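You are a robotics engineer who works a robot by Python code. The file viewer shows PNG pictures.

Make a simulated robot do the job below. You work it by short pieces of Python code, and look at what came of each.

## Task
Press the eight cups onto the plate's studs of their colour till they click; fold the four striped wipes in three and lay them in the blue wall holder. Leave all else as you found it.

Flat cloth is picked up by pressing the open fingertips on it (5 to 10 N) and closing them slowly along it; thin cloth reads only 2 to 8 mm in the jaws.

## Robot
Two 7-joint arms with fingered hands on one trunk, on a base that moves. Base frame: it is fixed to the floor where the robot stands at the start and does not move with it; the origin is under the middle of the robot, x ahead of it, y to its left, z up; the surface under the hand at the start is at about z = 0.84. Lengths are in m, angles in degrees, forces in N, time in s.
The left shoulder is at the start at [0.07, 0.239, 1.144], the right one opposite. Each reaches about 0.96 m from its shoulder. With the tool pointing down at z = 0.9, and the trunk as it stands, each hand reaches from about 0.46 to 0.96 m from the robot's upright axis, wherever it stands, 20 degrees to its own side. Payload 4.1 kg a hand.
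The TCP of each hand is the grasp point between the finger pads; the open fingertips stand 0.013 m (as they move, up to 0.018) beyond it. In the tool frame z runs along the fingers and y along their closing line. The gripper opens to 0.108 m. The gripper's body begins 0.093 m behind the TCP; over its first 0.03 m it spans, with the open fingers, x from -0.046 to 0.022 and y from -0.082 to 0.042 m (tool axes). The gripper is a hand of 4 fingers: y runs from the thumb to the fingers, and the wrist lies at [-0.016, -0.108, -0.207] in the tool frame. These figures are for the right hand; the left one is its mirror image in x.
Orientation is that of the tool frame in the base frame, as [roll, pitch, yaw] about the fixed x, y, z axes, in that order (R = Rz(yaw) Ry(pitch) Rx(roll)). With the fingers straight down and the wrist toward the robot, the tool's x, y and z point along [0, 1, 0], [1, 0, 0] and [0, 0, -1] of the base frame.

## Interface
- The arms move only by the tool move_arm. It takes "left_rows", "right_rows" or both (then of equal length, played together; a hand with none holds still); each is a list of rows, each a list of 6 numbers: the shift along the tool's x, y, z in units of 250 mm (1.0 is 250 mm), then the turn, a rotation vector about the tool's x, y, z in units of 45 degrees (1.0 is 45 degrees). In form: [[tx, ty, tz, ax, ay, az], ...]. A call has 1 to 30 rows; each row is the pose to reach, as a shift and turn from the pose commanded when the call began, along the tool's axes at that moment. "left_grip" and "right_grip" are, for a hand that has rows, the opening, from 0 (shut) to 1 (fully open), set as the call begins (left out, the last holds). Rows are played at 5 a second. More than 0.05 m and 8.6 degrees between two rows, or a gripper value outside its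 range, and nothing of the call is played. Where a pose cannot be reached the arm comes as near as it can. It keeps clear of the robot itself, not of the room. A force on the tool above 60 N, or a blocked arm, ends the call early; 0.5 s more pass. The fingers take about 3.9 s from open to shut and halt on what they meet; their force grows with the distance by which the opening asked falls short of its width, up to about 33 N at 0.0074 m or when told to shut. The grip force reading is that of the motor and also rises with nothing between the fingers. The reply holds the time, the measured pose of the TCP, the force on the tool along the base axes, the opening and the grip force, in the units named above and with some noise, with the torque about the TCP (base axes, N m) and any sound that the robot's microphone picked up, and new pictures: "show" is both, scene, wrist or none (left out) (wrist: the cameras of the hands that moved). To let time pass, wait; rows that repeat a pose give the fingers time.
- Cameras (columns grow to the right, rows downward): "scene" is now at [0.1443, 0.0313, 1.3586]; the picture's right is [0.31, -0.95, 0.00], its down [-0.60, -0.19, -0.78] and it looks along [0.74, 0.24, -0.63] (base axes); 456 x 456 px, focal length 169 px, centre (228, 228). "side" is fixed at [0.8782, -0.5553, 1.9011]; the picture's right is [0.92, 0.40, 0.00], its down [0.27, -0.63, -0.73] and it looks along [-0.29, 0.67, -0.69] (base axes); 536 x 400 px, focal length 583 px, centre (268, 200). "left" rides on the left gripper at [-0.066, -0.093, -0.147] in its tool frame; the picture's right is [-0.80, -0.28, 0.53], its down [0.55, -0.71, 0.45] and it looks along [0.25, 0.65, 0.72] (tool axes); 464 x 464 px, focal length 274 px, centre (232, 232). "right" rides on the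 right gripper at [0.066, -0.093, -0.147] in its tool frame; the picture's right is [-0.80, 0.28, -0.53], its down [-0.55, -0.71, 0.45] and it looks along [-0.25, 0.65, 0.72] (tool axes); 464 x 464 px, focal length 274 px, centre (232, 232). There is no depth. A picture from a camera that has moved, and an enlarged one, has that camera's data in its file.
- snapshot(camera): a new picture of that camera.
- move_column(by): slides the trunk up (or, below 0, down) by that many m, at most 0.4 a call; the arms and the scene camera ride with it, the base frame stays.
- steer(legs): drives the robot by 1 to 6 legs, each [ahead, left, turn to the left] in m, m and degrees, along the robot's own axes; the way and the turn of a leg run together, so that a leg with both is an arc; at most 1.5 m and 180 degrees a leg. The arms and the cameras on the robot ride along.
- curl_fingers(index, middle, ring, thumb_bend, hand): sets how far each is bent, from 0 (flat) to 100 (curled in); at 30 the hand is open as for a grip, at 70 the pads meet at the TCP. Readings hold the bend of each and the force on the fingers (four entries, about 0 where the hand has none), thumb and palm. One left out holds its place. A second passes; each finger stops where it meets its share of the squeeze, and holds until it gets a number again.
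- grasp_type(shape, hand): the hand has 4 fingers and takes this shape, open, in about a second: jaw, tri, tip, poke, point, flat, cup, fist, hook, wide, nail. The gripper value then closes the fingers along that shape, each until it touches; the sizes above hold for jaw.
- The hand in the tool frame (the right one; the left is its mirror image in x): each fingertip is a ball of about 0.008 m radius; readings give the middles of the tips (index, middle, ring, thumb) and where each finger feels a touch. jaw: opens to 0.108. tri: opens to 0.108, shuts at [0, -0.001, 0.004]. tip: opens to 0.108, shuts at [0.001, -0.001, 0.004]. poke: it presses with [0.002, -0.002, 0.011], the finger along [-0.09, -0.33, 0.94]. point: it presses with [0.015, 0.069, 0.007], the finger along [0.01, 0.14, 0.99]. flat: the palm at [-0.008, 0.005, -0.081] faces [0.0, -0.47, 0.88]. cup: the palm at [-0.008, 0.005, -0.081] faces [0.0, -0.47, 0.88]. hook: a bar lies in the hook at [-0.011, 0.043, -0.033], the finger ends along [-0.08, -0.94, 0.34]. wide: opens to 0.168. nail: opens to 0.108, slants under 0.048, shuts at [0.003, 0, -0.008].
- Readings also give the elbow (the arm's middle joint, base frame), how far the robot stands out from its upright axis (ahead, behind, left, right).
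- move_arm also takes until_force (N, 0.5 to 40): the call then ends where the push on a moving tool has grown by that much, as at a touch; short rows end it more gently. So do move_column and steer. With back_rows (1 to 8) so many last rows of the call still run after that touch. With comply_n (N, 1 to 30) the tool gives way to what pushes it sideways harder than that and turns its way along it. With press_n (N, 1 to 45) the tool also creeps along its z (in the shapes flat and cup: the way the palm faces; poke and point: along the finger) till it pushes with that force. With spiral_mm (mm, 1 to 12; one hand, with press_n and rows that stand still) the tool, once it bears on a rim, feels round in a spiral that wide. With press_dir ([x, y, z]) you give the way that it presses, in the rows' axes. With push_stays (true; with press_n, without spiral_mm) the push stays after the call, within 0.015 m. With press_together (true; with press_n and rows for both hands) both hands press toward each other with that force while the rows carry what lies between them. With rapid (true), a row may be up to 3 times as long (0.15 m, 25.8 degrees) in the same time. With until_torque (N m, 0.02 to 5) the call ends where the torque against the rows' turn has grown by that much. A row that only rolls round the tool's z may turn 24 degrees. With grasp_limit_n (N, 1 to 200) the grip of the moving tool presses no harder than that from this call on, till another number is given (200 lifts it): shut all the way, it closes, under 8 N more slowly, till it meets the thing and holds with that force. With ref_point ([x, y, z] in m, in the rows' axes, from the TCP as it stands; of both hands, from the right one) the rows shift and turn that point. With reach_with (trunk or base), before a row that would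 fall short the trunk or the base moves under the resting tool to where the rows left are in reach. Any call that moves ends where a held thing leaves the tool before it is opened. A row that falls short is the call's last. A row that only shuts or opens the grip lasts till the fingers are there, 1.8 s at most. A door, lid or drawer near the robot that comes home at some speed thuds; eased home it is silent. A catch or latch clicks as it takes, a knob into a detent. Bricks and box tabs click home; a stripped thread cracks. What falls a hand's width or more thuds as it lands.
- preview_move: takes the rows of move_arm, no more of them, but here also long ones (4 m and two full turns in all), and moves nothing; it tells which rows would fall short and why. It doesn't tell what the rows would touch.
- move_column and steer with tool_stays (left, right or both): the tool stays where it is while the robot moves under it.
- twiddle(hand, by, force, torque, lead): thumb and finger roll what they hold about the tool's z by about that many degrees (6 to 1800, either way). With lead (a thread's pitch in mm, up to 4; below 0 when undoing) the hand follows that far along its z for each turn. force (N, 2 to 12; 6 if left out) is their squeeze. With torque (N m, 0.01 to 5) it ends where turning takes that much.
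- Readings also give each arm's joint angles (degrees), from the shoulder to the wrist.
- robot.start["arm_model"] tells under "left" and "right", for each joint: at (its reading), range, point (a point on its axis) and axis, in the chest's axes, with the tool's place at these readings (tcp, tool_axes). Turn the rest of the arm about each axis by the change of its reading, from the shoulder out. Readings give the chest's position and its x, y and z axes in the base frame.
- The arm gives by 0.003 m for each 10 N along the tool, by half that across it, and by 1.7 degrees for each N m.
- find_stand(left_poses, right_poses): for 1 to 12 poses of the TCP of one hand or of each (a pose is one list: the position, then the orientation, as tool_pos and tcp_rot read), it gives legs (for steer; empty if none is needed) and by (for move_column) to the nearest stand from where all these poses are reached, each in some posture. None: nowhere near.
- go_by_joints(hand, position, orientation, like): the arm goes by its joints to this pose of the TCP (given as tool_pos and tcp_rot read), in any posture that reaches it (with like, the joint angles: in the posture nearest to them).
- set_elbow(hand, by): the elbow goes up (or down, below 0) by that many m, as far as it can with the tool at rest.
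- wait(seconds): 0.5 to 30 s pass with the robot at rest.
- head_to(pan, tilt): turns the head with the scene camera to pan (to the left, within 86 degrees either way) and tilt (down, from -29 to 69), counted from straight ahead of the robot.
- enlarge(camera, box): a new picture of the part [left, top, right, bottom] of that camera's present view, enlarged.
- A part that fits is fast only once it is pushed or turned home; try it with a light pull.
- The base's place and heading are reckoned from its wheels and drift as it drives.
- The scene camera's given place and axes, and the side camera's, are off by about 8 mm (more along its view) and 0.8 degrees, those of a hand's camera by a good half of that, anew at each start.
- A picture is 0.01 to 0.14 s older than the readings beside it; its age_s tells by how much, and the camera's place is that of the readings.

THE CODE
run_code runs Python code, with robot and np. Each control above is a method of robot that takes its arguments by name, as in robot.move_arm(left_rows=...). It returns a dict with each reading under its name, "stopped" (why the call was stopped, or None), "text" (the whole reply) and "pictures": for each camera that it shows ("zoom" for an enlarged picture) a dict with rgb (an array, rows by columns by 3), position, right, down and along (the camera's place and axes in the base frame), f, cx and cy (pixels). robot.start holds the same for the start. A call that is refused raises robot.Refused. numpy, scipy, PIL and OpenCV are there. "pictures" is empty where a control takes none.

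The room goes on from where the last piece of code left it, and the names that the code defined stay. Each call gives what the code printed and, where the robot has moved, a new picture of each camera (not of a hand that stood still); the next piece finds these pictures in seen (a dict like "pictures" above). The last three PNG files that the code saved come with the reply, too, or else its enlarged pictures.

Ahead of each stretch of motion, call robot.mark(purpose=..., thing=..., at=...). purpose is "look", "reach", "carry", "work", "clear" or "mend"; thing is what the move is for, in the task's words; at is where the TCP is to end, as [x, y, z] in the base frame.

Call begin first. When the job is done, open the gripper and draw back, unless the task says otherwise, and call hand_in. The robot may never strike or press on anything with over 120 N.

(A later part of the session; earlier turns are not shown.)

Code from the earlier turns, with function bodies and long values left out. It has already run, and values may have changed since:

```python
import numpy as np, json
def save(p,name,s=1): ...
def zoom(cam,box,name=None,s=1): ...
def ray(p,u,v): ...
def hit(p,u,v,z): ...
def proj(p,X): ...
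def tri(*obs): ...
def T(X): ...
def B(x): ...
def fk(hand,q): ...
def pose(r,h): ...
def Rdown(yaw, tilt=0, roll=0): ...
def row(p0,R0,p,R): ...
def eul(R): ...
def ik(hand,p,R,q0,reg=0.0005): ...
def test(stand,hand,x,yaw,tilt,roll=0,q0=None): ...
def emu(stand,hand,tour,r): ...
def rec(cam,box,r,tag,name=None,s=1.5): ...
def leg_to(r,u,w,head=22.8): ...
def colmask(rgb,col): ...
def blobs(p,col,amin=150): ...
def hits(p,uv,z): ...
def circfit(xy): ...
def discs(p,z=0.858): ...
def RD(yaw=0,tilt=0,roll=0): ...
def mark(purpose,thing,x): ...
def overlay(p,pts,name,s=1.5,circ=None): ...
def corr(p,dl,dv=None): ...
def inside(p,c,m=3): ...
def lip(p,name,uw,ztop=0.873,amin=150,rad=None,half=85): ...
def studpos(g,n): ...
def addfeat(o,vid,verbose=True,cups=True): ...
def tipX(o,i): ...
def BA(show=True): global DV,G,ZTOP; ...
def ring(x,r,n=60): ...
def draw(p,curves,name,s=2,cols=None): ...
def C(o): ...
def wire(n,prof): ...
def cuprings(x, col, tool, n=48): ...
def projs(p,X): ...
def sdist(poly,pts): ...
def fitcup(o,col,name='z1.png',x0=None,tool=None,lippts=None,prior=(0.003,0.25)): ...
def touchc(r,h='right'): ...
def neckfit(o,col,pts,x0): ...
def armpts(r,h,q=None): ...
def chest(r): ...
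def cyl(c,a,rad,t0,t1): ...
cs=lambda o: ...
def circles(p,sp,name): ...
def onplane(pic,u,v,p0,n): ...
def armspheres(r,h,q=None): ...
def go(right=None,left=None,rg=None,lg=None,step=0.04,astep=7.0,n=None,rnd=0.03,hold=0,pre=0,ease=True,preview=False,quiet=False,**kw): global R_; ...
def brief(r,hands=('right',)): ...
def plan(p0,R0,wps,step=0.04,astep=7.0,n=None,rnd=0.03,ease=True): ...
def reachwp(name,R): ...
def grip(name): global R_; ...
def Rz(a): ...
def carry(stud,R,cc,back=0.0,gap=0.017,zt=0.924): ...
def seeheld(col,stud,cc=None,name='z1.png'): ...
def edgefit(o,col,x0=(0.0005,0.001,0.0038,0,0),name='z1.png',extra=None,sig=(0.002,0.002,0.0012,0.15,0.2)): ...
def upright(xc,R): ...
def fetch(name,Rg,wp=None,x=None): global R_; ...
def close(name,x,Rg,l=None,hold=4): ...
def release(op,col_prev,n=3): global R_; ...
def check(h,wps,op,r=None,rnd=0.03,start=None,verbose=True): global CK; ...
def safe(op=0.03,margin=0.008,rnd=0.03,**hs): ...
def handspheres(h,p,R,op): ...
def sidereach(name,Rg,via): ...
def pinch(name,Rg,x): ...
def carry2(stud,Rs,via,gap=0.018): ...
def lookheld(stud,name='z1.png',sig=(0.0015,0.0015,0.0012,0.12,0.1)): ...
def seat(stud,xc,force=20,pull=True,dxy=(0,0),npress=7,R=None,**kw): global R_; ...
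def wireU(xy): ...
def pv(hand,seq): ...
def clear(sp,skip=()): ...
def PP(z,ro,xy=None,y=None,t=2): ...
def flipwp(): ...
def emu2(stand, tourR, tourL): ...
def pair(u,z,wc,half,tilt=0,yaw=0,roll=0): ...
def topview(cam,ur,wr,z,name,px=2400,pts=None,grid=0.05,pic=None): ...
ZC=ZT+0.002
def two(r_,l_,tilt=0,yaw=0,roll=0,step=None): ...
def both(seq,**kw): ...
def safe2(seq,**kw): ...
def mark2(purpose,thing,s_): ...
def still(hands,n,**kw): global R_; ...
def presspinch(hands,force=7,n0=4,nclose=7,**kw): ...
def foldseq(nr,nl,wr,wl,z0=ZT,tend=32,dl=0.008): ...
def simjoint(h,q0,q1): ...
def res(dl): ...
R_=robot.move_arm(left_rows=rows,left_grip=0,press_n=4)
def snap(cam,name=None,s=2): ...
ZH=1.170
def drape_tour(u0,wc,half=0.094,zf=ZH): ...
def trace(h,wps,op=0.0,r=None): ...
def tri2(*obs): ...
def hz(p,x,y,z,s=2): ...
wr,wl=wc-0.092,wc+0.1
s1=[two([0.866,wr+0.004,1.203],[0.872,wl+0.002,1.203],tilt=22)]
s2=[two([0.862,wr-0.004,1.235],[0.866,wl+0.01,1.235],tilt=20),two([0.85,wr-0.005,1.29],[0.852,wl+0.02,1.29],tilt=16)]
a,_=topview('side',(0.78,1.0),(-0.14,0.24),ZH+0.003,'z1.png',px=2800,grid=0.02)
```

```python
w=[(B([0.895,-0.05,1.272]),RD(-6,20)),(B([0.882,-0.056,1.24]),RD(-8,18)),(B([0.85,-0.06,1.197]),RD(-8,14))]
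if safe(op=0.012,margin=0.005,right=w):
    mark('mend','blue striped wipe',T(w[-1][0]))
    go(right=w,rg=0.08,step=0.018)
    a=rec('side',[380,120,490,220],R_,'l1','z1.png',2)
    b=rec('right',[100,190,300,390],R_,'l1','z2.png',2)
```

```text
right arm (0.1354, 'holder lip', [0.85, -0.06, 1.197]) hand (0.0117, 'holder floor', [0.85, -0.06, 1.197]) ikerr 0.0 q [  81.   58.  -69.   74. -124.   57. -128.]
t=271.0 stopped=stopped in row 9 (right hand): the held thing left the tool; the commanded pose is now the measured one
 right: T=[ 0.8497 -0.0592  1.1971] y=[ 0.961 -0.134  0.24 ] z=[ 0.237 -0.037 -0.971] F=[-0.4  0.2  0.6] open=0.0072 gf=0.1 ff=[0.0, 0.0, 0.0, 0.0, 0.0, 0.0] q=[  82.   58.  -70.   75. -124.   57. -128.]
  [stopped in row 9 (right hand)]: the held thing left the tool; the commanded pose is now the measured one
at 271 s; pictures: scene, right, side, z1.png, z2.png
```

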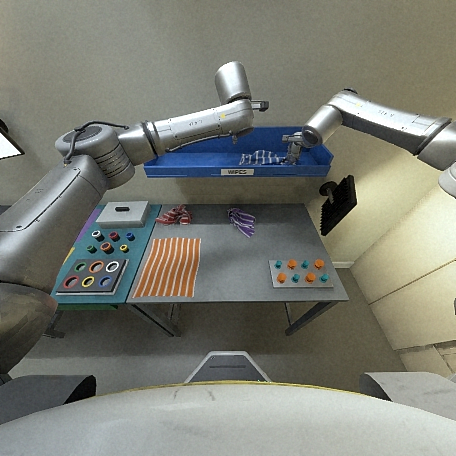

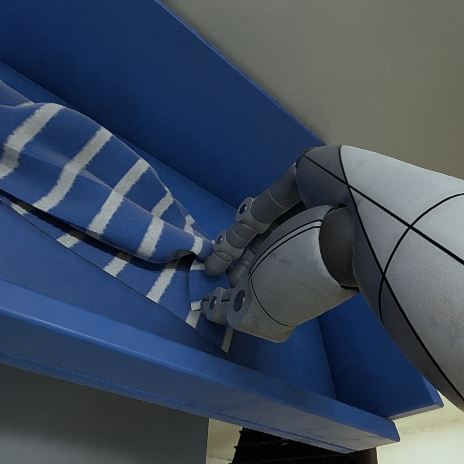

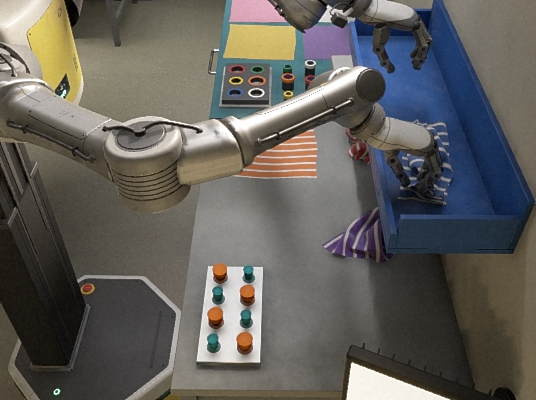

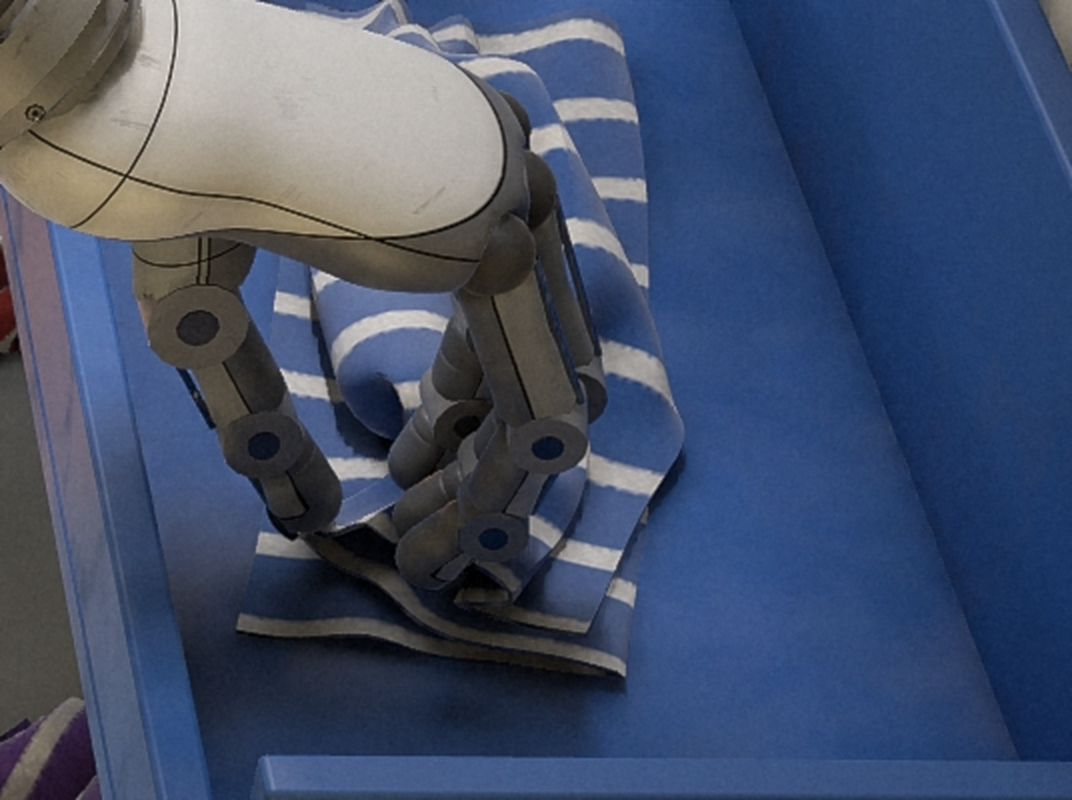

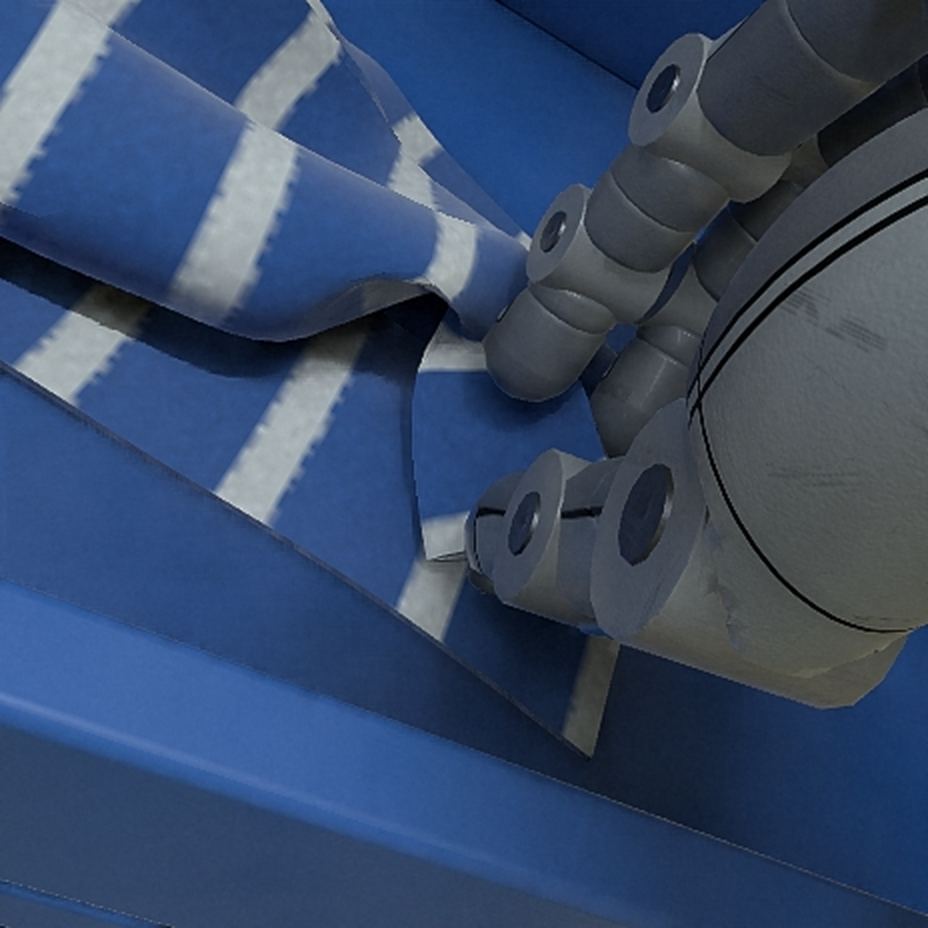

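```python
R_=robot.curl_fingers(hand='right',middle=54,ring=54); brief(R_)
w=[(B([0.85,-0.062,1.235]),RD(-8,14))]
mark('clear','blue striped wipe',T(w[-1][0]))
go(right=w,step=0.02)
a=rec('side',[380,110,490,215],R_,'l1','z1.png',2)
b=rec('right',[60,190,300,430],R_,'l1','z2.png',2)
```

```text
t=272.5 stopped=None
 right: T=[ 0.8498 -0.0593  1.1976] y=[ 0.962 -0.134  0.239] z=[ 0.236 -0.037 -0.971] F=[-0.3 -0.1  0.6] open=0.0108 gf=0.0 ff=[0.1, 0.0, 0.0, 0.1, 0.0, 0.0] q=[  82.   58.  -70.   75. -124.   57. -128.]
  [right_mean force]: [-0.35, -0.24, 0.68]
t=273.4 stopped=stopped in row 4 (right hand): the held thing left the tool; the commanded pose is now the measured one
 right: T=[ 0.8495 -0.0617  1.2308] y=[ 0.96  -0.133  0.247] z=[ 0.244 -0.036 -0.969] F=[ 0.1 -0.4 -0.2] open=0.0108 gf=0.2 ff=[0.0, 0.1, 0.0, 0.0, 0.0, 0.0] q=[  84.   59.  -69.   75. -121.   59. -130.]
  [stopped in row 4 (right hand)]: the held thing left the tool; the commanded pose is now the measured one
at 273 s; pictures: scene, right, side, z1.png, z2.png
```

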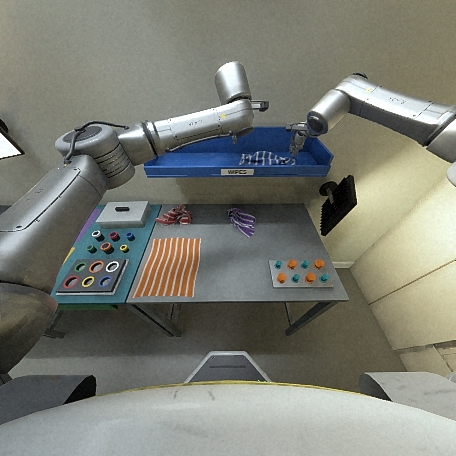

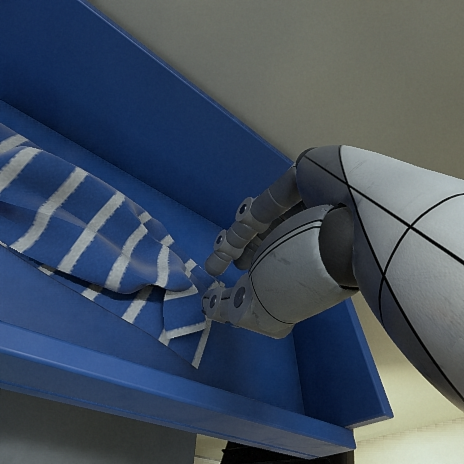

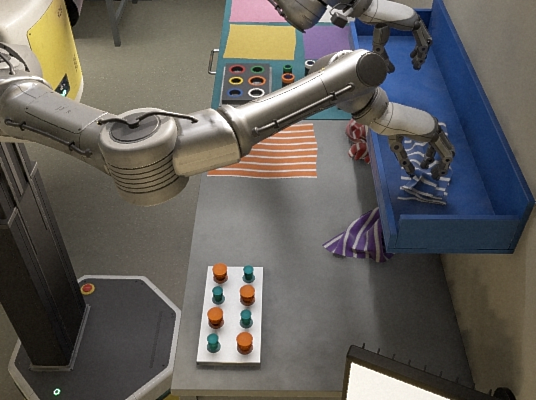

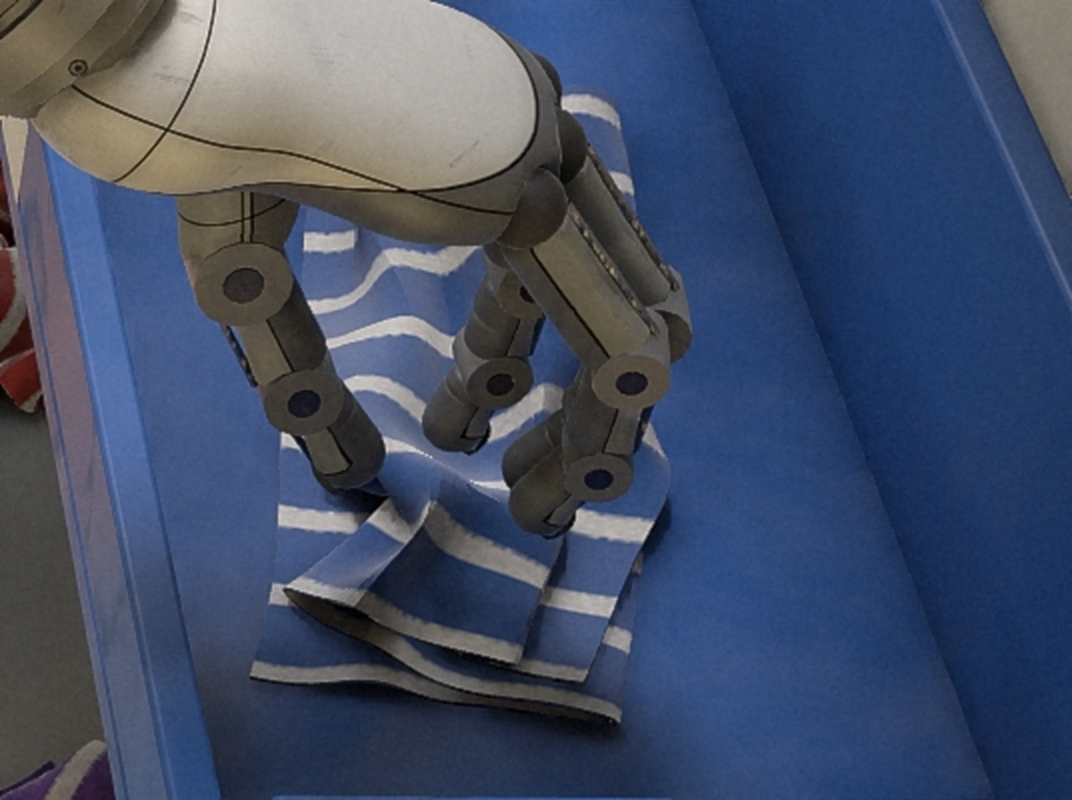

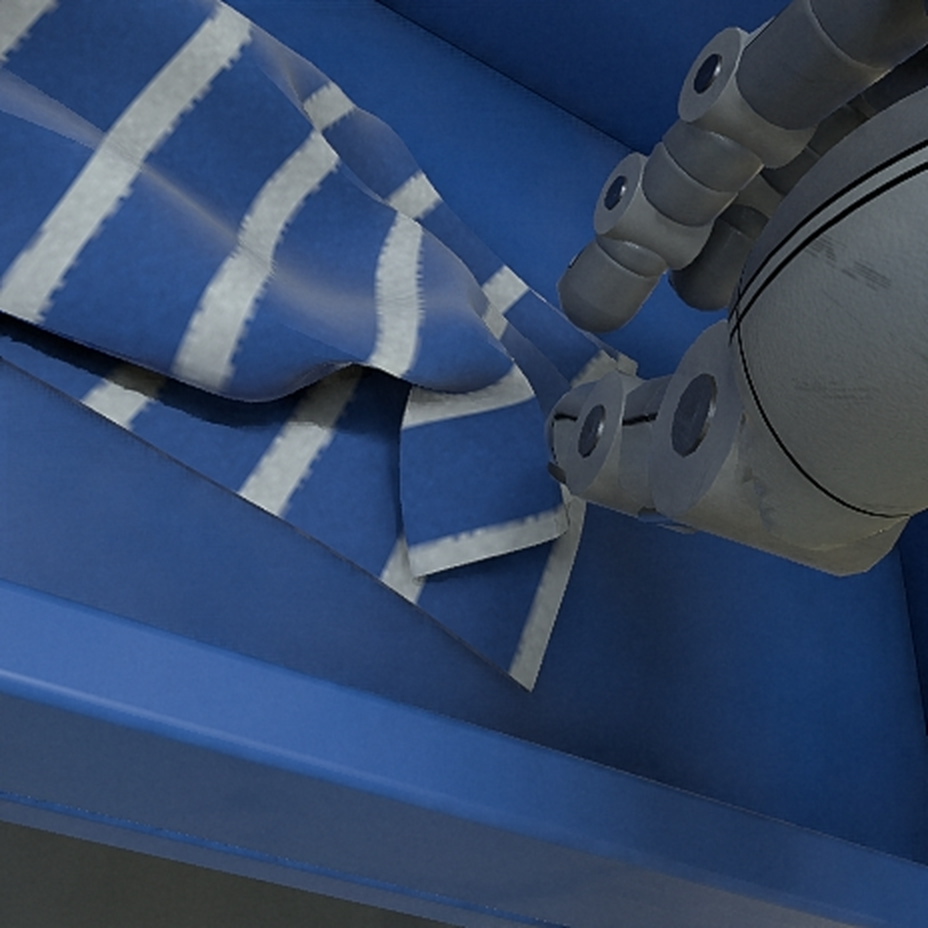

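```python
w=[(B([0.84,-0.055,1.275]),RD(-4,10)),(B([0.785,-0.03,1.30]),RD(0,8))]
wl_=[(B([0.785,0.19,1.30]),RD(0,8))]
if safe(op=0.04,margin=0.005,right=w,left=wl_):
    mark('clear','blue striped wipe',T(w[-1][0]))
    go(right=w,left=wl_,rg=0.4,lg=0.4,step=0.03)
    a,_=topview('side',(0.78,1.0),(-0.14,0.24),ZH+0.006,'z1.png',px=2800,grid=0.02)
    b=rec('right',[0,100,260,360],R_,'l1','z2.png',2)
    c=rec('left',[220,100,464,344],R_,'l1','z3.png',2)
```

```text
right arm (0.1846, 'holder lip', [0.846, -0.059, 1.248]) hand (0.0315, 'holder lip', [0.846, -0.059, 1.248]) ikerr 0.0 q [  89.   63.  -66.   80. -109.   67. -140.]
left arm (0.2093, 'holder lip', [0.835, 0.182, 1.293]) hand (0.069, 'holder lip', [0.835, 0.182, 1.293]) ikerr 0.0 q [ 89.  31. -63.  89.  50. -88.  74.]
t=274.8 stopped=None
 right: T=[ 0.7853 -0.0305  1.3003] y=[0.99  0.001 0.144] z=[ 0.144 -0.003 -0.99 ] F=[ 1.9 -1.  -0.2] open=0.0416 gf=0.1 ff=[0.0, 0.0, 0.0, 0.0, 0.1, 0.0] q=[  89.   64.  -66.   82. -109.   67. -139.]
 left: T=[0.7847 0.1904 1.3   ] y=[ 0.99  -0.003  0.139] z=[ 0.139 -0.    -0.99 ] F=[-1.6  0.   1. ] open=0.0432 gf=0.0 ff=[0.1, 0.0, 0.0, 0.0, 0.1, 0.1] q=[ 89.  30. -62.  90.  49. -89.  74.]
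at 275 s; pictures: scene, right, left, side, z1.png, z2.png, z3.png
```

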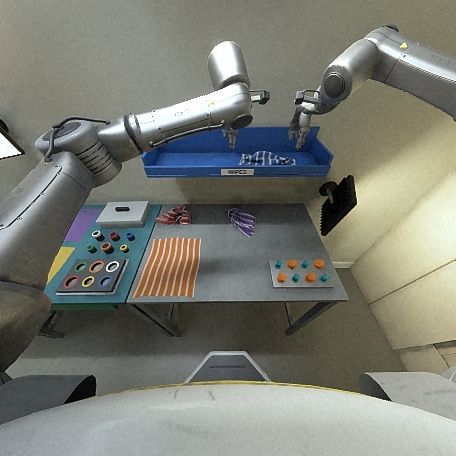

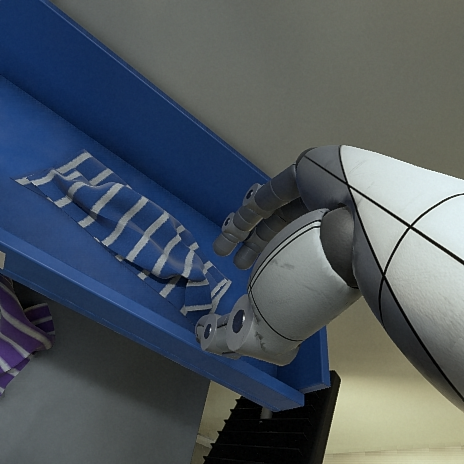

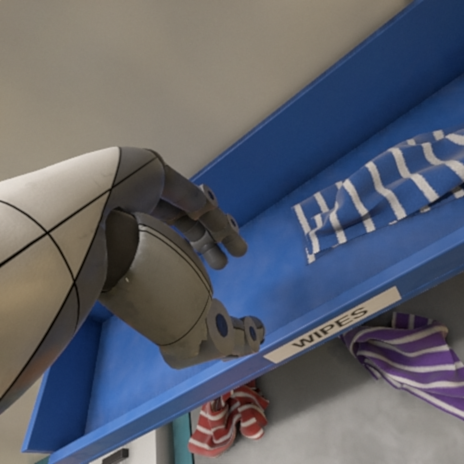

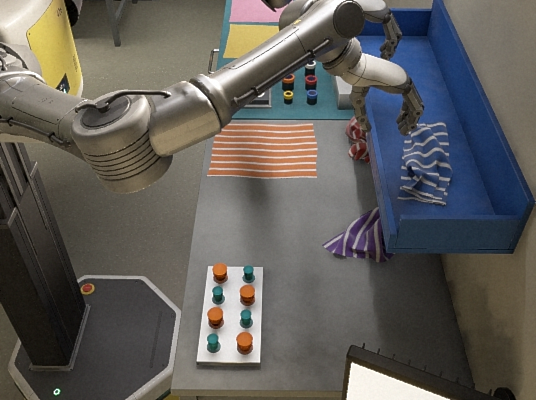

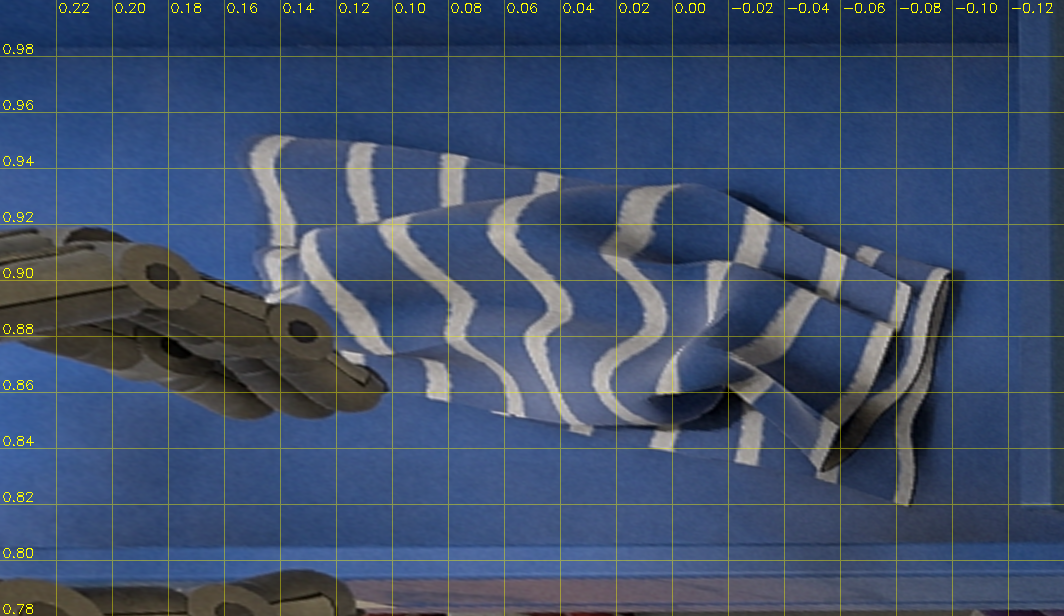

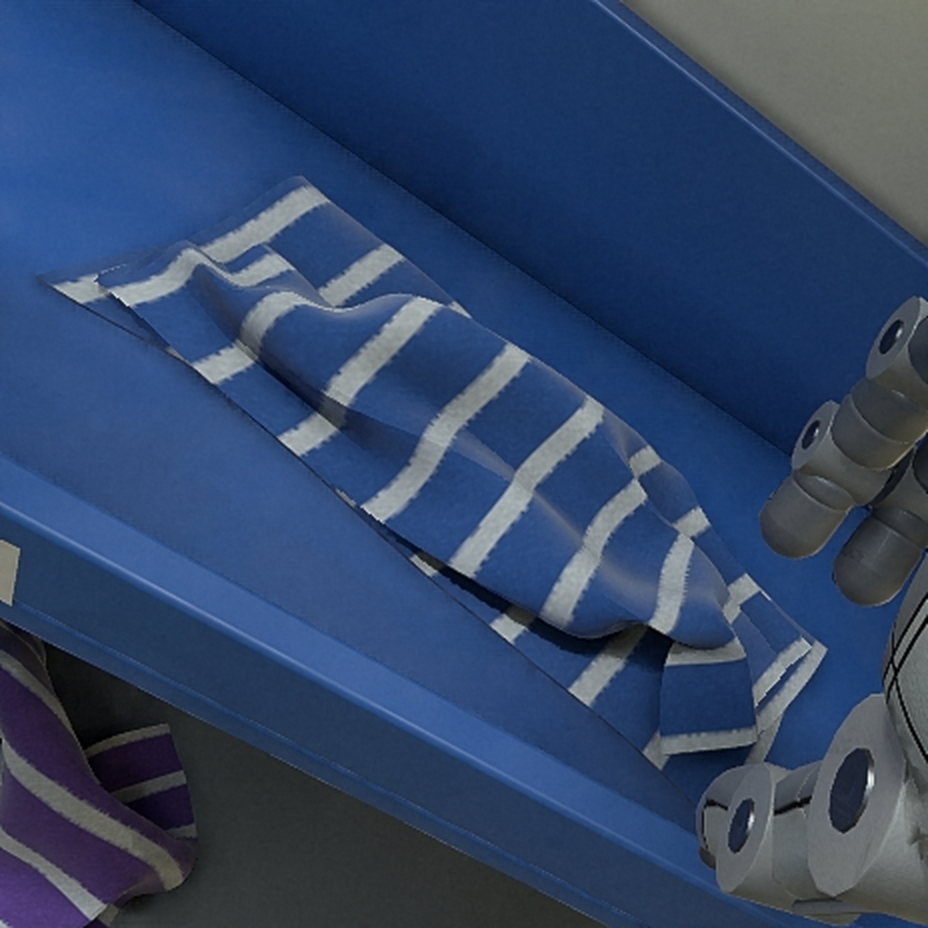

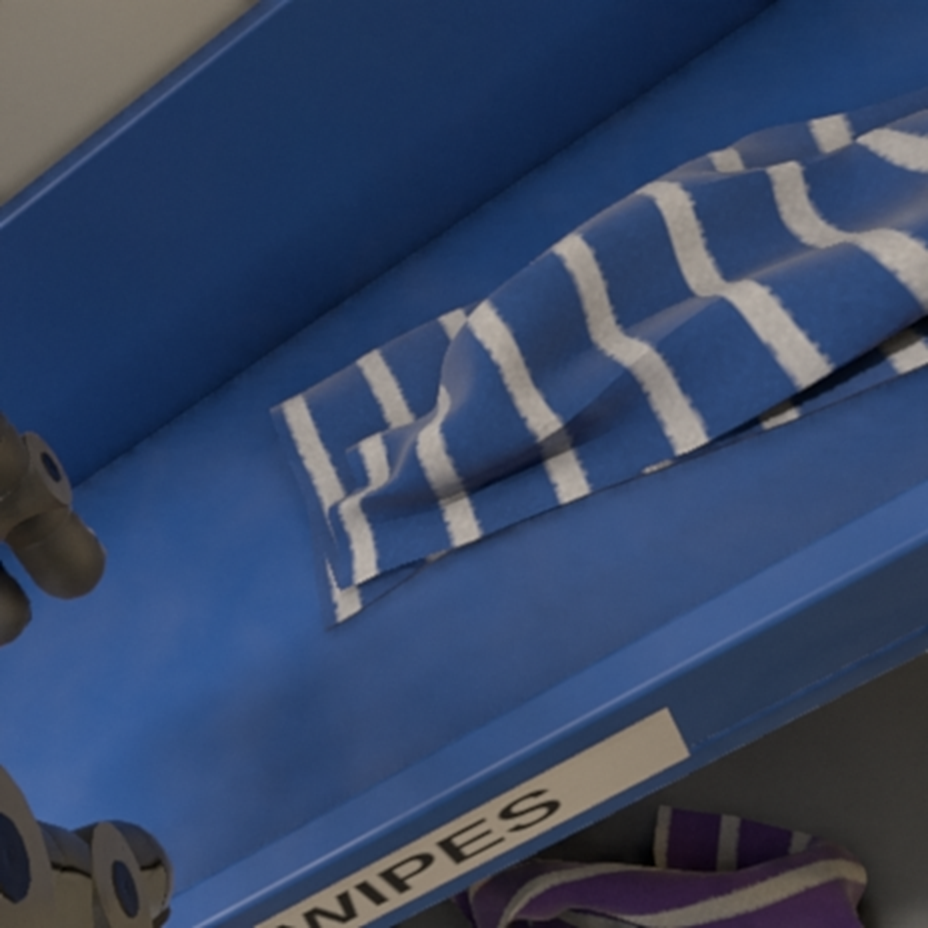

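```python
a,_=topview('side',(0.37,0.76),(0.30,0.65),ZC,'z1.png',px=2400,grid=0.05)
b,_=topview('scene',(0.37,0.76),(0.30,0.65),ZC,'z2.png',px=2400,grid=0.05)
```

```text
at 275 s; pictures: z1.png, z2.png
```

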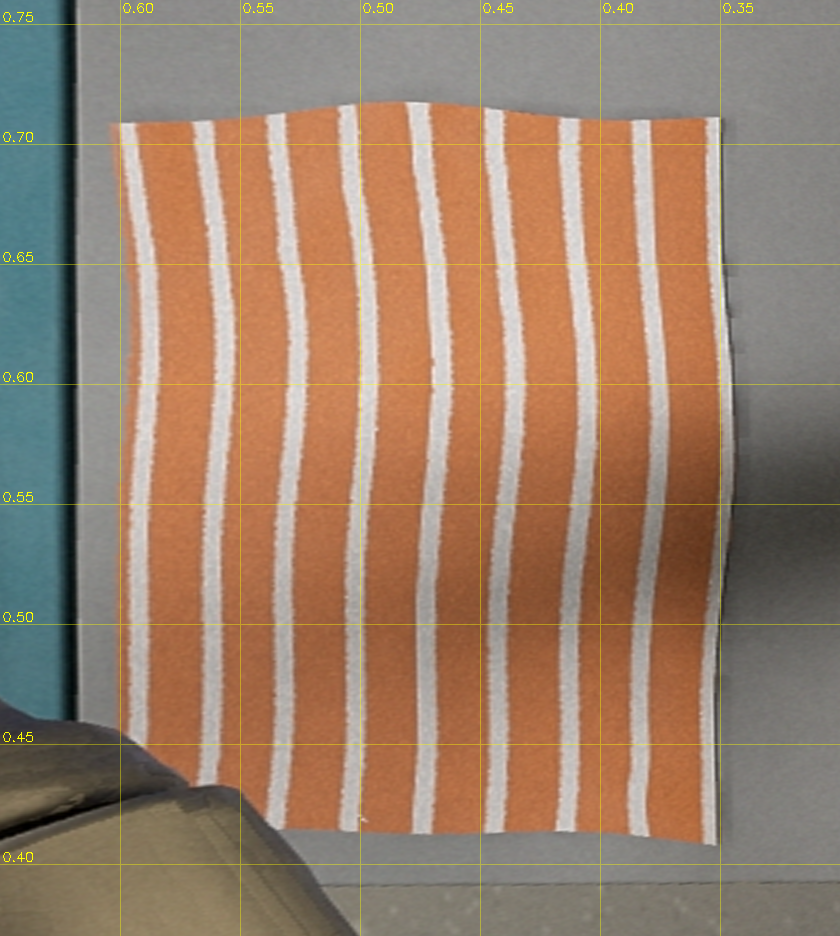

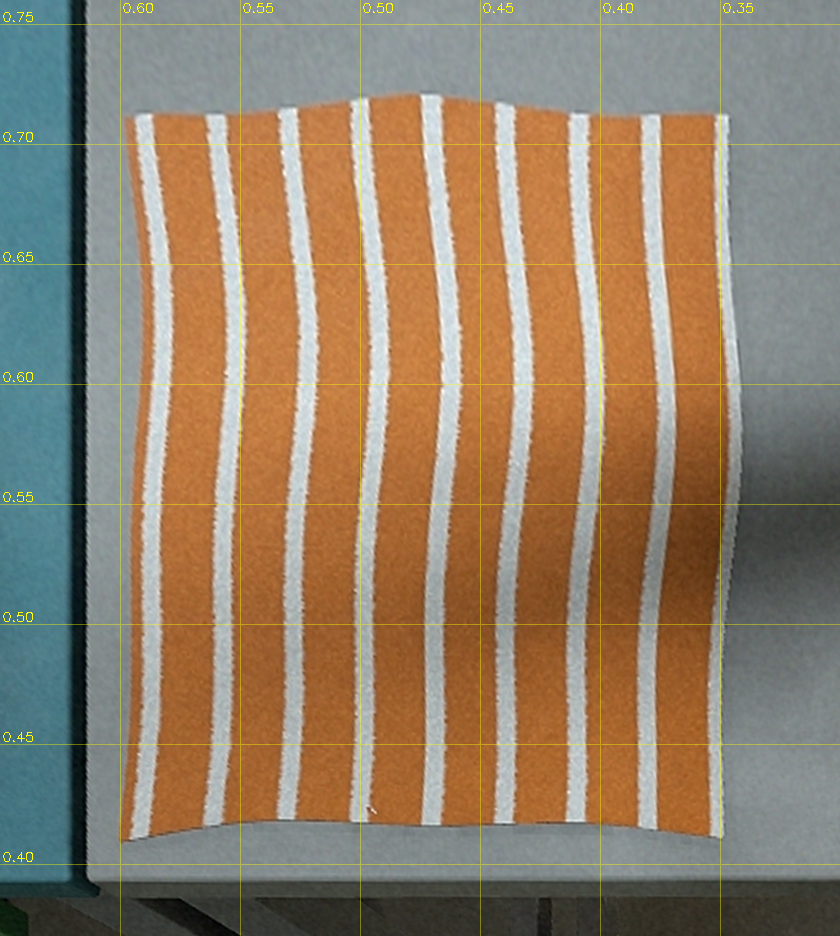

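```python
def acc_tour(wc,half=0.10,zf=ZH,yaw=25):
    pts=[(0.80,zf+0.35,22),(0.94,zf+0.29,30),(0.84,zf+0.185,20),(0.95,zf+0.085,30),(0.86,zf+0.025,8)]
    pr=[pair(u,z,wc,half,t,yaw) for u,z,t in pts]
    return [p[0] for p in pr],[p[1] for p in pr]
for yawp in (45,35):
  for st in [(0.0237,0.40,1.339),(0.0237,0.45,1.339),(0.0,0.43,1.339),(-0.02,0.43,1.339),(0.0237,0.43,1.43),(0.0237,0.212,1.339)]:
    pr=[pair(0.55,1.1,0.475,0.101,5,yawp-10),pair(0.4335,0.92,0.4745,0.101,0,yawp),pair(0.4335,0.853,0.4745,0.101,0,yawp),pair(0.55,1.18,0.4745,0.101,8,yawp-10)]
    tr,tl=acc_tour(0.385)
    print(yawp,st,emu2(st,[p[0] for p in pr]+tr,[p[1] for p in pr]+tl))
```

```text
45 (0.0237, 0.4, 1.339) ['right hand would fall short: row 6, 7, 8, 9 (row 6: joint 7 at its end (1 is at the shoulder); short by 0.123 m and 6.0 degrees; another posture of the arm reaches the last pose; with reach_with the robot looks for a place from which the rows are in reach)']
45 (0.0237, 0.45, 1.339) ['right hand would fall short: row 5, 6, 7, 8, 9 (row 5: joint 7 at its end (1 is at the shoulder); short by 0.018 m and 1.0 degrees; another posture of the arm reaches the last pose; with reach_with the robot looks for a place from which the rows are in reach)']
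45 (0.0, 0.43, 1.339) ['right hand would fall short: row 5, 6, 7, 8, 9 (row 5: joint 7 at its end (1 is at the shoulder); short by 0.033 m and 1.0 degrees; another posture of the arm reaches the last pose; with reach_with the robot looks for a place from which the rows are in reach)']
45 (-0.02, 0.43, 1.339) ['right hand would fall short: row 5, 6, 7, 8, 9 (row 5: joint 7 at its end (1 is at the shoulder); short by 0.06 m and 2.0 degrees; another posture of the arm reaches the last pose; with reach_with the robot looks for a place from which the rows are in reach)']
45 (0.0237, 0.43, 1.43) ['right hand would fall short: row 6, 7, 8, 9 (row 6: joint 7 at its end (1 is at the shoulder); short by 0.094 m and 5.0 degrees; another posture of the arm reaches the last pose; with reach_with the robot looks for a place from which the rows are in reach)']
45 (0.0237, 0.212, 1.339) ['right hand would fall short: row 6 (row 6: joint 7 at its end (1 is at the shoulder); short by 0.052 m and 3.0 degrees; the last pose is in reach with the trunk moved by -0.15 m; with reach_with the robot looks for a place from which the rows are in reach)']
35 (0.0237, 0.4, 1.339) ['right hand would fall short: row 6, 7, 8, 9 (row 6: joint 7 at its end (1 is at the shoulder); short by 0.123 m and 6.0 degrees; another posture of the arm reaches the last pose; with reach_with the robot looks for a place from which the rows are in reach)']
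35 (0.0237, 0.45, 1.339) ['right hand would fall short: row 5, 6, 7, 8, 9 (row 5: joint 7 at its end (1 is at the shoulder); short by 0.013 m and 0.0 degrees; another posture of the arm reaches the last pose; with reach_with the robot looks for a place from which the rows are in reach)']
35 (0.0, 0.43, 1.339) ['right hand would fall short: row 5, 6, 7, 8, 9 (row 5: joint 7 at its end (1 is at the shoulder); short by 0.026 m and 1.0 degrees; another posture of the arm reaches the last pose; with reach_with the robot looks for a place from which the rows are in reach)']
35 (-0.02, 0.43, 1.339) ['left hand would fall short: row 6 (row 6: the arm is stretched; short by 0.005 m and 0.0 degrees; another posture of the arm reaches the last pose; with reach_with the robot looks for a place from which the rows are in reach)', 'right hand would fall short: row 5, 6, 7, 8, 9 (row 5: joint 7 at its end (1 is at the shoulder); short by 0.048 m and 2.0 degrees; another posture of the arm reaches the last pose; with reach_with the robot looks for a place from which the rows are in reach)']
35 (0.0237, 0.43, 1.43) ['right hand would fall short: row 6, 7, 8, 9 (row 6: joint 7 at its end (1 is at the shoulder); short by 0.093 m and 5.0 degrees; another posture of the arm reaches the last pose; with reach_with the robot looks for a place from which the rows are in reach)']
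35 (0.0237, 0.212, 1.339) ['right hand would fall short: row 6 (row 6: joint 7 at its end (1 is at the shoulder); short by 0.052 m and 3.0 degrees; the last pose is in reach with the trunk moved by -0.15 m; with reach_with the robot looks for a place from which the rows are in reach)']
at 275 s; pictures: scene, side
```

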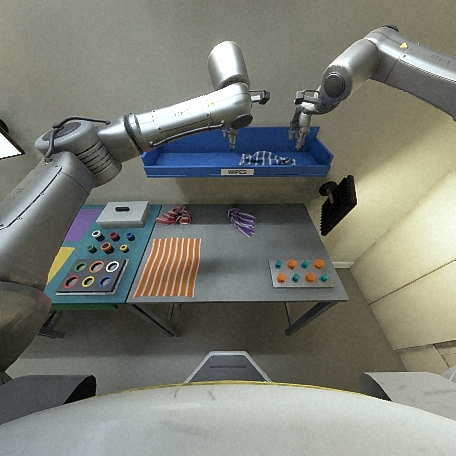

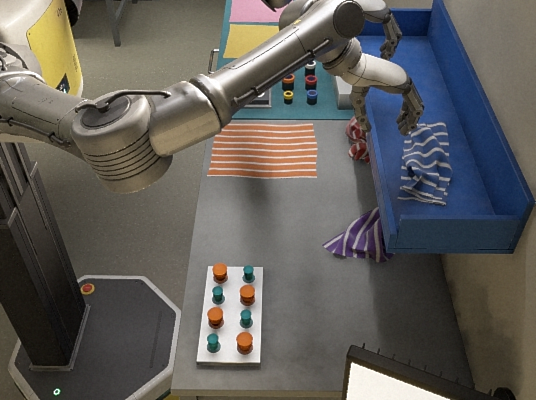

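```python
def pr2(u,z,wc,half,t,yaw,step=None): return two([u,wc-half,z],[u,wc+half,z],tilt=t,yaw=yaw,step=step)
wc=0.385
app=[(( B([0.66,0.08,1.27]),RD(10,8)),(B([0.66,0.30,1.27]),RD(-10,8))),pr2(0.47,0.98,0.465,0.105,2,40),pr2(0.4335,0.89,0.4745,0.101,0,45),pr2(0.4335,0.856,0.4745,0.101,0,45)]
lift=[pr2(0.47,0.95,0.4745,0.10,0,42),pr2(0.6,1.18,0.46,0.10,8,30),pr2(0.70,1.48,0.41,0.10,18,15),pr2(0.80,1.52,wc,0.10,22,12)]
dr=[pr2(0.94,ZH+0.29,wc,0.10,30,10),pr2(0.84,ZH+0.185,wc,0.10,20,15),pr2(0.95,ZH+0.085,wc,0.10,30,15),pr2(0.86,ZH+0.025,wc,0.10,8,30)]
allw=app+lift+dr
trace('right',[s[0] for s in allw],0.0); trace('left',[s[1] for s in allw],0.0)
print(emu2((0.0237,0.212,1.339),[(T(s[0][0]),s[0][1]) for s in allw],[(T(s[1][0]),s[1][1]) for s in allw]))
```

```text
r [0.66 0.08 1.27] clear 0.078 q [  90.   63.  -66.  107. -112.   72. -122.]
r [0.47 0.36 0.98] clear 0.118 q [  75.   19.  -82.  108. -143.   70. -108.]
r [0.434 0.373 0.89 ] clear 0.202 q [  69.   14.  -89.  102. -150.   64. -109.]
r [0.434 0.373 0.856] clear 0.168 q [  66.   12.  -91.   99. -153.   61. -109.]
r [0.47  0.374 0.95 ] clear 0.183 q [  74.   16.  -84.  102. -142.   66. -111.]
r [0.6  0.36 1.18] clear 0.135 q [  91.   27.  -69.   98. -126.   71. -116.]
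r [0.7  0.31 1.48] clear 0.133 q [ 111.   33.  -58.   73. -115.   81. -130.]
r [0.8   0.285 1.52 ] clear 0.158 q [ 113.   29.  -57.   51. -117.   72. -143.]
r [0.94  0.285 1.46 ] clear 0.026 q [ 111.   10.  -52.    7. -119.   44. -166.]
r [0.84  0.285 1.355] clear 0.037 q [  99.   28.  -61.   58. -122.   61. -140.]
r [0.95  0.285 1.255] clear 0.008 q [  92.   17.  -62.   33. -129.   35. -147.]
r [0.86  0.285 1.195] clear 0.012 q [  93.   22.  -79.   41.  -90.   45. -170.]
l [0.66 0.3  1.27] clear 0.078 q [ 75.  52. -56. 126.  52. -89.  74.]
l [0.47 0.57 0.98] clear 0.105 q [ 20.  95. -62. 132.  35. -19.  36.]
l [0.434 0.576 0.89 ] clear 0.052 q [ 12.  87. -65. 125.  28. -15.  30.]
l [0.434 0.576 0.856] clear 0.034 q [ 11.  83. -65. 120.  26. -15.  29.]
l [0.47  0.574 0.95 ] clear 0.041 q [ 23.  92. -67. 129.  38. -19.  30.]
l [0.6  0.56 1.18] clear 0.093 q [ 51.  98. -57. 130.  74. -35.  28.]
l [0.7  0.51 1.48] clear 0.124 q [ 86.  81. -48. 109.  80. -70.  39.]
l [0.8   0.485 1.52 ] clear 0.158 q [ 93.  66. -53.  89.  72. -69.  35.]
l [0.94  0.485 1.46 ] clear 0.026 q [ 90.  52. -57.  64.  63. -49.  28.]
l [0.84  0.485 1.355] clear 0.037 q [ 78.  65. -56.  92.  65. -55.  37.]
l [0.95  0.485 1.255] clear 0.008 q [ 71.  51. -58.  70.  52. -33.  33.]
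l [0.86  0.485 1.195] clear 0.004 q [ 74.  56. -61.  77.  83. -50.   6.]
['every row is in reach']
at 275 s; pictures: scene, side
```

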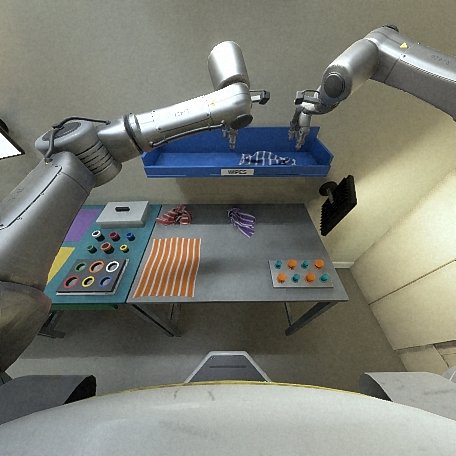

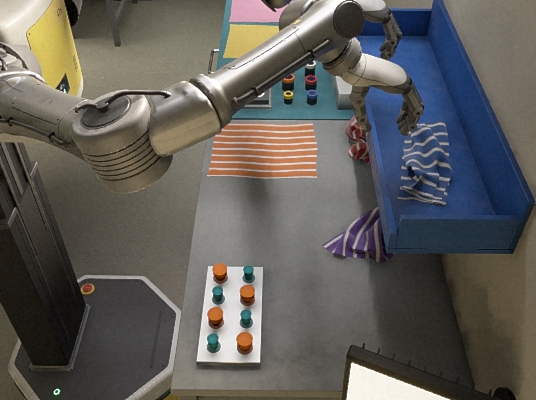

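```python
def fake(u,w,z=None,r=None):
    r=dict(r or R_); bu,bw=T(list(r['robot x, y, heading'][:2])+[0])[:2]; c=np.array(r['chest position'],float)
    d=B([u-bu,w-bw,0 if z is None else z-c[2]])
    r['chest position']=list(c+d)
    for h in('right','left'):
        r[h+'_tool_pos']=list(np.array(r[h+'_tool_pos'])+d); r[h+'_elbow']=list(np.array(r[h+'_elbow'])+d)
    x=r['robot x, y, heading']; r['robot x, y, heading']=[x[0]+d[0],x[1]+d[1],x[2]]
    return r
wc=0.35
def mk(wc):
    app=[pr2(0.64,1.27,0.40,0.11,8,15),pr2(0.47,0.98,0.465,0.105,2,40),pr2(0.4335,0.856,0.4745,0.101,0,45)]
    lift=[pr2(0.6,1.18,0.46,0.10,8,30),pr2(0.70,1.48,0.41,0.10,18,15),pr2(0.80,1.52,wc,0.10,22,12)]
    dr=[pr2(0.94,ZH+0.29,wc,0.10,30,10),pr2(0.84,ZH+0.185,wc,0.10,20,15),pr2(0.95,ZH+0.085,wc,0.10,30,15),pr2(0.86,ZH+0.025,wc,0.10,8,25)]
    return app+lift+dr
allw=mk(wc)
for st in [(0.055,0.33),(0.08,0.33)]:
    r=fake(*st); print(st)
    trace('right',[s[0] for s in allw],0.0,r); trace('left',[s[1] for s in allw],0.0,r)
    print(emu2(st+(1.339,),[(T(s[0][0]),s[0][1]) for s in allw],[(T(s[1][0]),s[1][1]) for s in allw]))
```

```text
(0.055, 0.33)
r [0.64 0.29 1.27] clear 0.075 q [  94.   54.  -66.  112. -114.   77. -113.]
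r [0.47 0.36 0.98] clear 0.133 q [  71.   36.  -84.  127. -147.   70. -105.]
r [0.434 0.373 0.856] clear 0.168 q [  61.   29.  -93.  117. -160.   63. -107.]
r [0.6  0.36 1.18] clear 0.135 q [  89.   45.  -71.  116. -123.   69. -113.]
r [0.7  0.31 1.48] clear 0.133 q [ 109.   52.  -60.   90. -106.   79. -129.]
r [0.8  0.25 1.52] clear 0.158 q [ 108.   51.  -60.   72. -108.   71. -144.]
r [0.94 0.25 1.46] clear 0.026 q [ 101.   40.  -62.   51. -116.   52. -151.]
r [0.84  0.25  1.355] clear 0.037 q [  94.   51.  -64.   78. -114.   59. -140.]
r [0.95  0.25  1.255] clear 0.008 q [  85.   41.  -66.   61. -126.   37. -142.]
r [0.86  0.25  1.195] clear 0.012 q [  83.   43.  -67.   66. -103.   52. -163.]
l [0.64 0.51 1.27] clear 0.074 q [ 66.  70. -48. 137.  59. -80.  67.]
l [0.47 0.57 0.98] clear 0.101 q [   1.   -3.    9.  142.   29. -113.  -31.]
l [0.434 0.576 0.856] clear 0.034 q [-13.  -8.   9. 132.  27. -98. -52.]
l [0.6  0.56 1.18] clear 0.042 q [  30.   26.    2.  139.   47. -113.   15.]
l [0.7  0.51 1.48] clear 0.12 q [  75.   40.  -11.  115.   52. -113.   40.]
l [0.8  0.45 1.52] clear 0.158 q [ 85.  34. -22.  93.  42. -99.  37.]
l [0.94 0.45 1.46] clear 0.026 q [ 82.  29. -28.  71.  32. -72.  31.]
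l [0.84  0.45  1.355] clear 0.037 q [ 68.  33. -26.  97.  36. -87.  35.]
l [0.95  0.45  1.255] clear 0.008 q [ 62.  27. -30.  78.  25. -56.  30.]
l [0.86  0.45  1.195] clear 0.012 q [ 61.  31. -32.  87.  45. -77.  22.]
['every row is in reach']
(0.08, 0.33)
r [0.64 0.29 1.27] clear 0.072 q [  95.   54.  -65.  116. -114.   79. -109.]
r [0.47 0.36 0.98] clear 0.133 q [  71.   34.  -86.  131. -149.   74. -101.]
r [0.434 0.373 0.856] clear 0.169 q [  54.   29.  -89.  120. -162.   68. -112.]
r [0.6  0.36 1.18] clear 0.135 q [  82.   43.  -62.  120. -126.   78. -114.]
r [0.7  0.31 1.48] clear 0.133 q [ 104.   50.  -50.   94. -111.   87. -128.]
r [0.8  0.25 1.52] clear 0.158 q [ 103.   51.  -50.   78. -113.   79. -143.]
r [0.94 0.25 1.46] clear 0.026 q [  97.   42.  -52.   60. -124.   59. -148.]
r [0.84  0.25  1.355] clear 0.037 q [  88.   50.  -54.   84. -119.   66. -140.]
r [0.95  0.25  1.255] clear 0.008 q [  80.   42.  -56.   70. -133.   44. -141.]
r [0.86  0.25  1.195] clear 0.012 q [  78.   44.  -59.   73. -110.   57. -159.]
l [0.64 0.51 1.27] clear 0.072 q [ 65.  71. -46. 142.  59. -82.  69.]
l [0.47 0.57 0.98] clear 0.092 q [  -1.   -2.   10.  142.   32. -113.  -31.]
l [0.434 0.576 0.856] clear 0.034 q [ -13.  -17.   16.  134.   23. -103.  -62.]
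l [0.6  0.56 1.18] clear 0.042 q [  29.   29.    2.  142.   51. -113.   18.]
l [0.7  0.51 1.48] clear 0.12 q [  75.   44.  -13.  120.   57. -113.   45.]
l [0.8  0.45 1.52] clear 0.158 q [  85.   37.  -24.   99.   45. -101.   41.]
l [0.94 0.45 1.46] clear 0.026 q [ 81.  32. -31.  79.  33. -75.  35.]
l [0.84  0.45  1.355] clear 0.037 q [ 67.  36. -29. 103.  38. -88.  40.]
l [0.95  0.45  1.255] clear 0.008 q [ 60.  30. -33.  85.  24. -59.  35.]
l [0.86  0.45  1.195] clear 0.012 q [ 60.  35. -35.  94.  46. -77.  27.]
['left hand would fall short: row 2, 3 (row 2: joint 3, 4 at its end (1 is at the shoulder); short by 0.269 m and 20.0 degrees; another posture of the arm reaches the last pose; with reach_with the robot looks for a place from which the rows are in reach)']
at 275 s; pictures: scene, side
```

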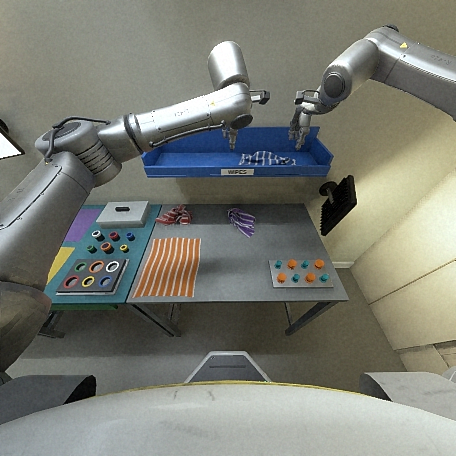

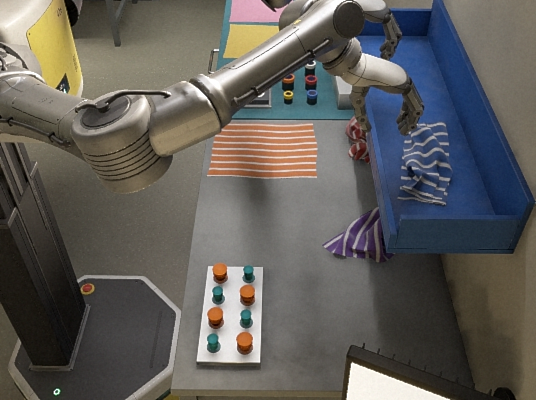

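```python
app=[((B([0.66,0.07,1.27]),RD(10,8)),(B([0.66,0.29,1.27]),RD(-10,8))),pr2(0.47,0.99,0.455,0.105,2,40),pr2(0.4335,0.868,0.4745,0.101,0,45,step=0.03)]
if safe2(app,op=0.036,rnd=0.06):
    mark2('reach','orange striped wipe',app[-1])
    both(app,step=0.045,rnd=0.06,rg=0.33,lg=0.33)
    a=rec('right',[140,200,300,400],R_,'oc','z1.png',2); b=rec('left',[164,200,324,400],R_,'oc','z2.png',2)
    print(R_['right_fingertips'],R_['left_fingertips'])
```

```text
right arm (0.1799, 'table', [0.434, 0.373, 0.868]) hand (0.0765, 'holder lip', [0.74, 0.006, 1.289]) ikerr 0.0 q [  67.   13.  -90.  100. -152.   62. -109.]
left arm (0.1354, 'tools', [0.433, 0.576, 0.868]) hand (0.0385, 'tools', [0.433, 0.576, 0.868]) ikerr 0.0 q [ 12.  84. -65. 122.  26. -15.  30.]
t=280.1 stopped=None
 right: T=[0.4321 0.3752 0.8706] y=[0.71  0.705 0.   ] z=[-0.004  0.004 -1.   ] F=[ 0.3  0.4 -0.1] open=0.0352 gf=0.1 ff=[0.0, 0.0, 0.0, 0.1, 0.0, 0.0] q=[  67.   14.  -90.  101. -152.   63. -109.]
 left: T=[0.433  0.5735 0.8682] y=[ 0.711 -0.703 -0.   ] z=[-0.001 -0.001 -1.   ] F=[-1.9  2.3 -0.3] open=0.034 gf=0.0 ff=[0.0, 0.0, 0.0, 0.0, 0.0, 0.0] q=[ 11.  84. -64. 123.  25. -16.  31.]
[[0.0085, 0.0256, 0.0046], [-0.0102, 0.025, 0.005], [-0.0278, 0.0261, 0.0003], [-0.0024, -0.0263, 0.0034]] [[-0.0089, 0.0249, 0.0048], [0.0104, 0.0261, 0.0036], [0.0282, 0.0256, 0.0007], [0.002, -0.0266, 0.0032]]
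at 280 s; pictures: scene, right, left, side, z1.png, z2.png
```

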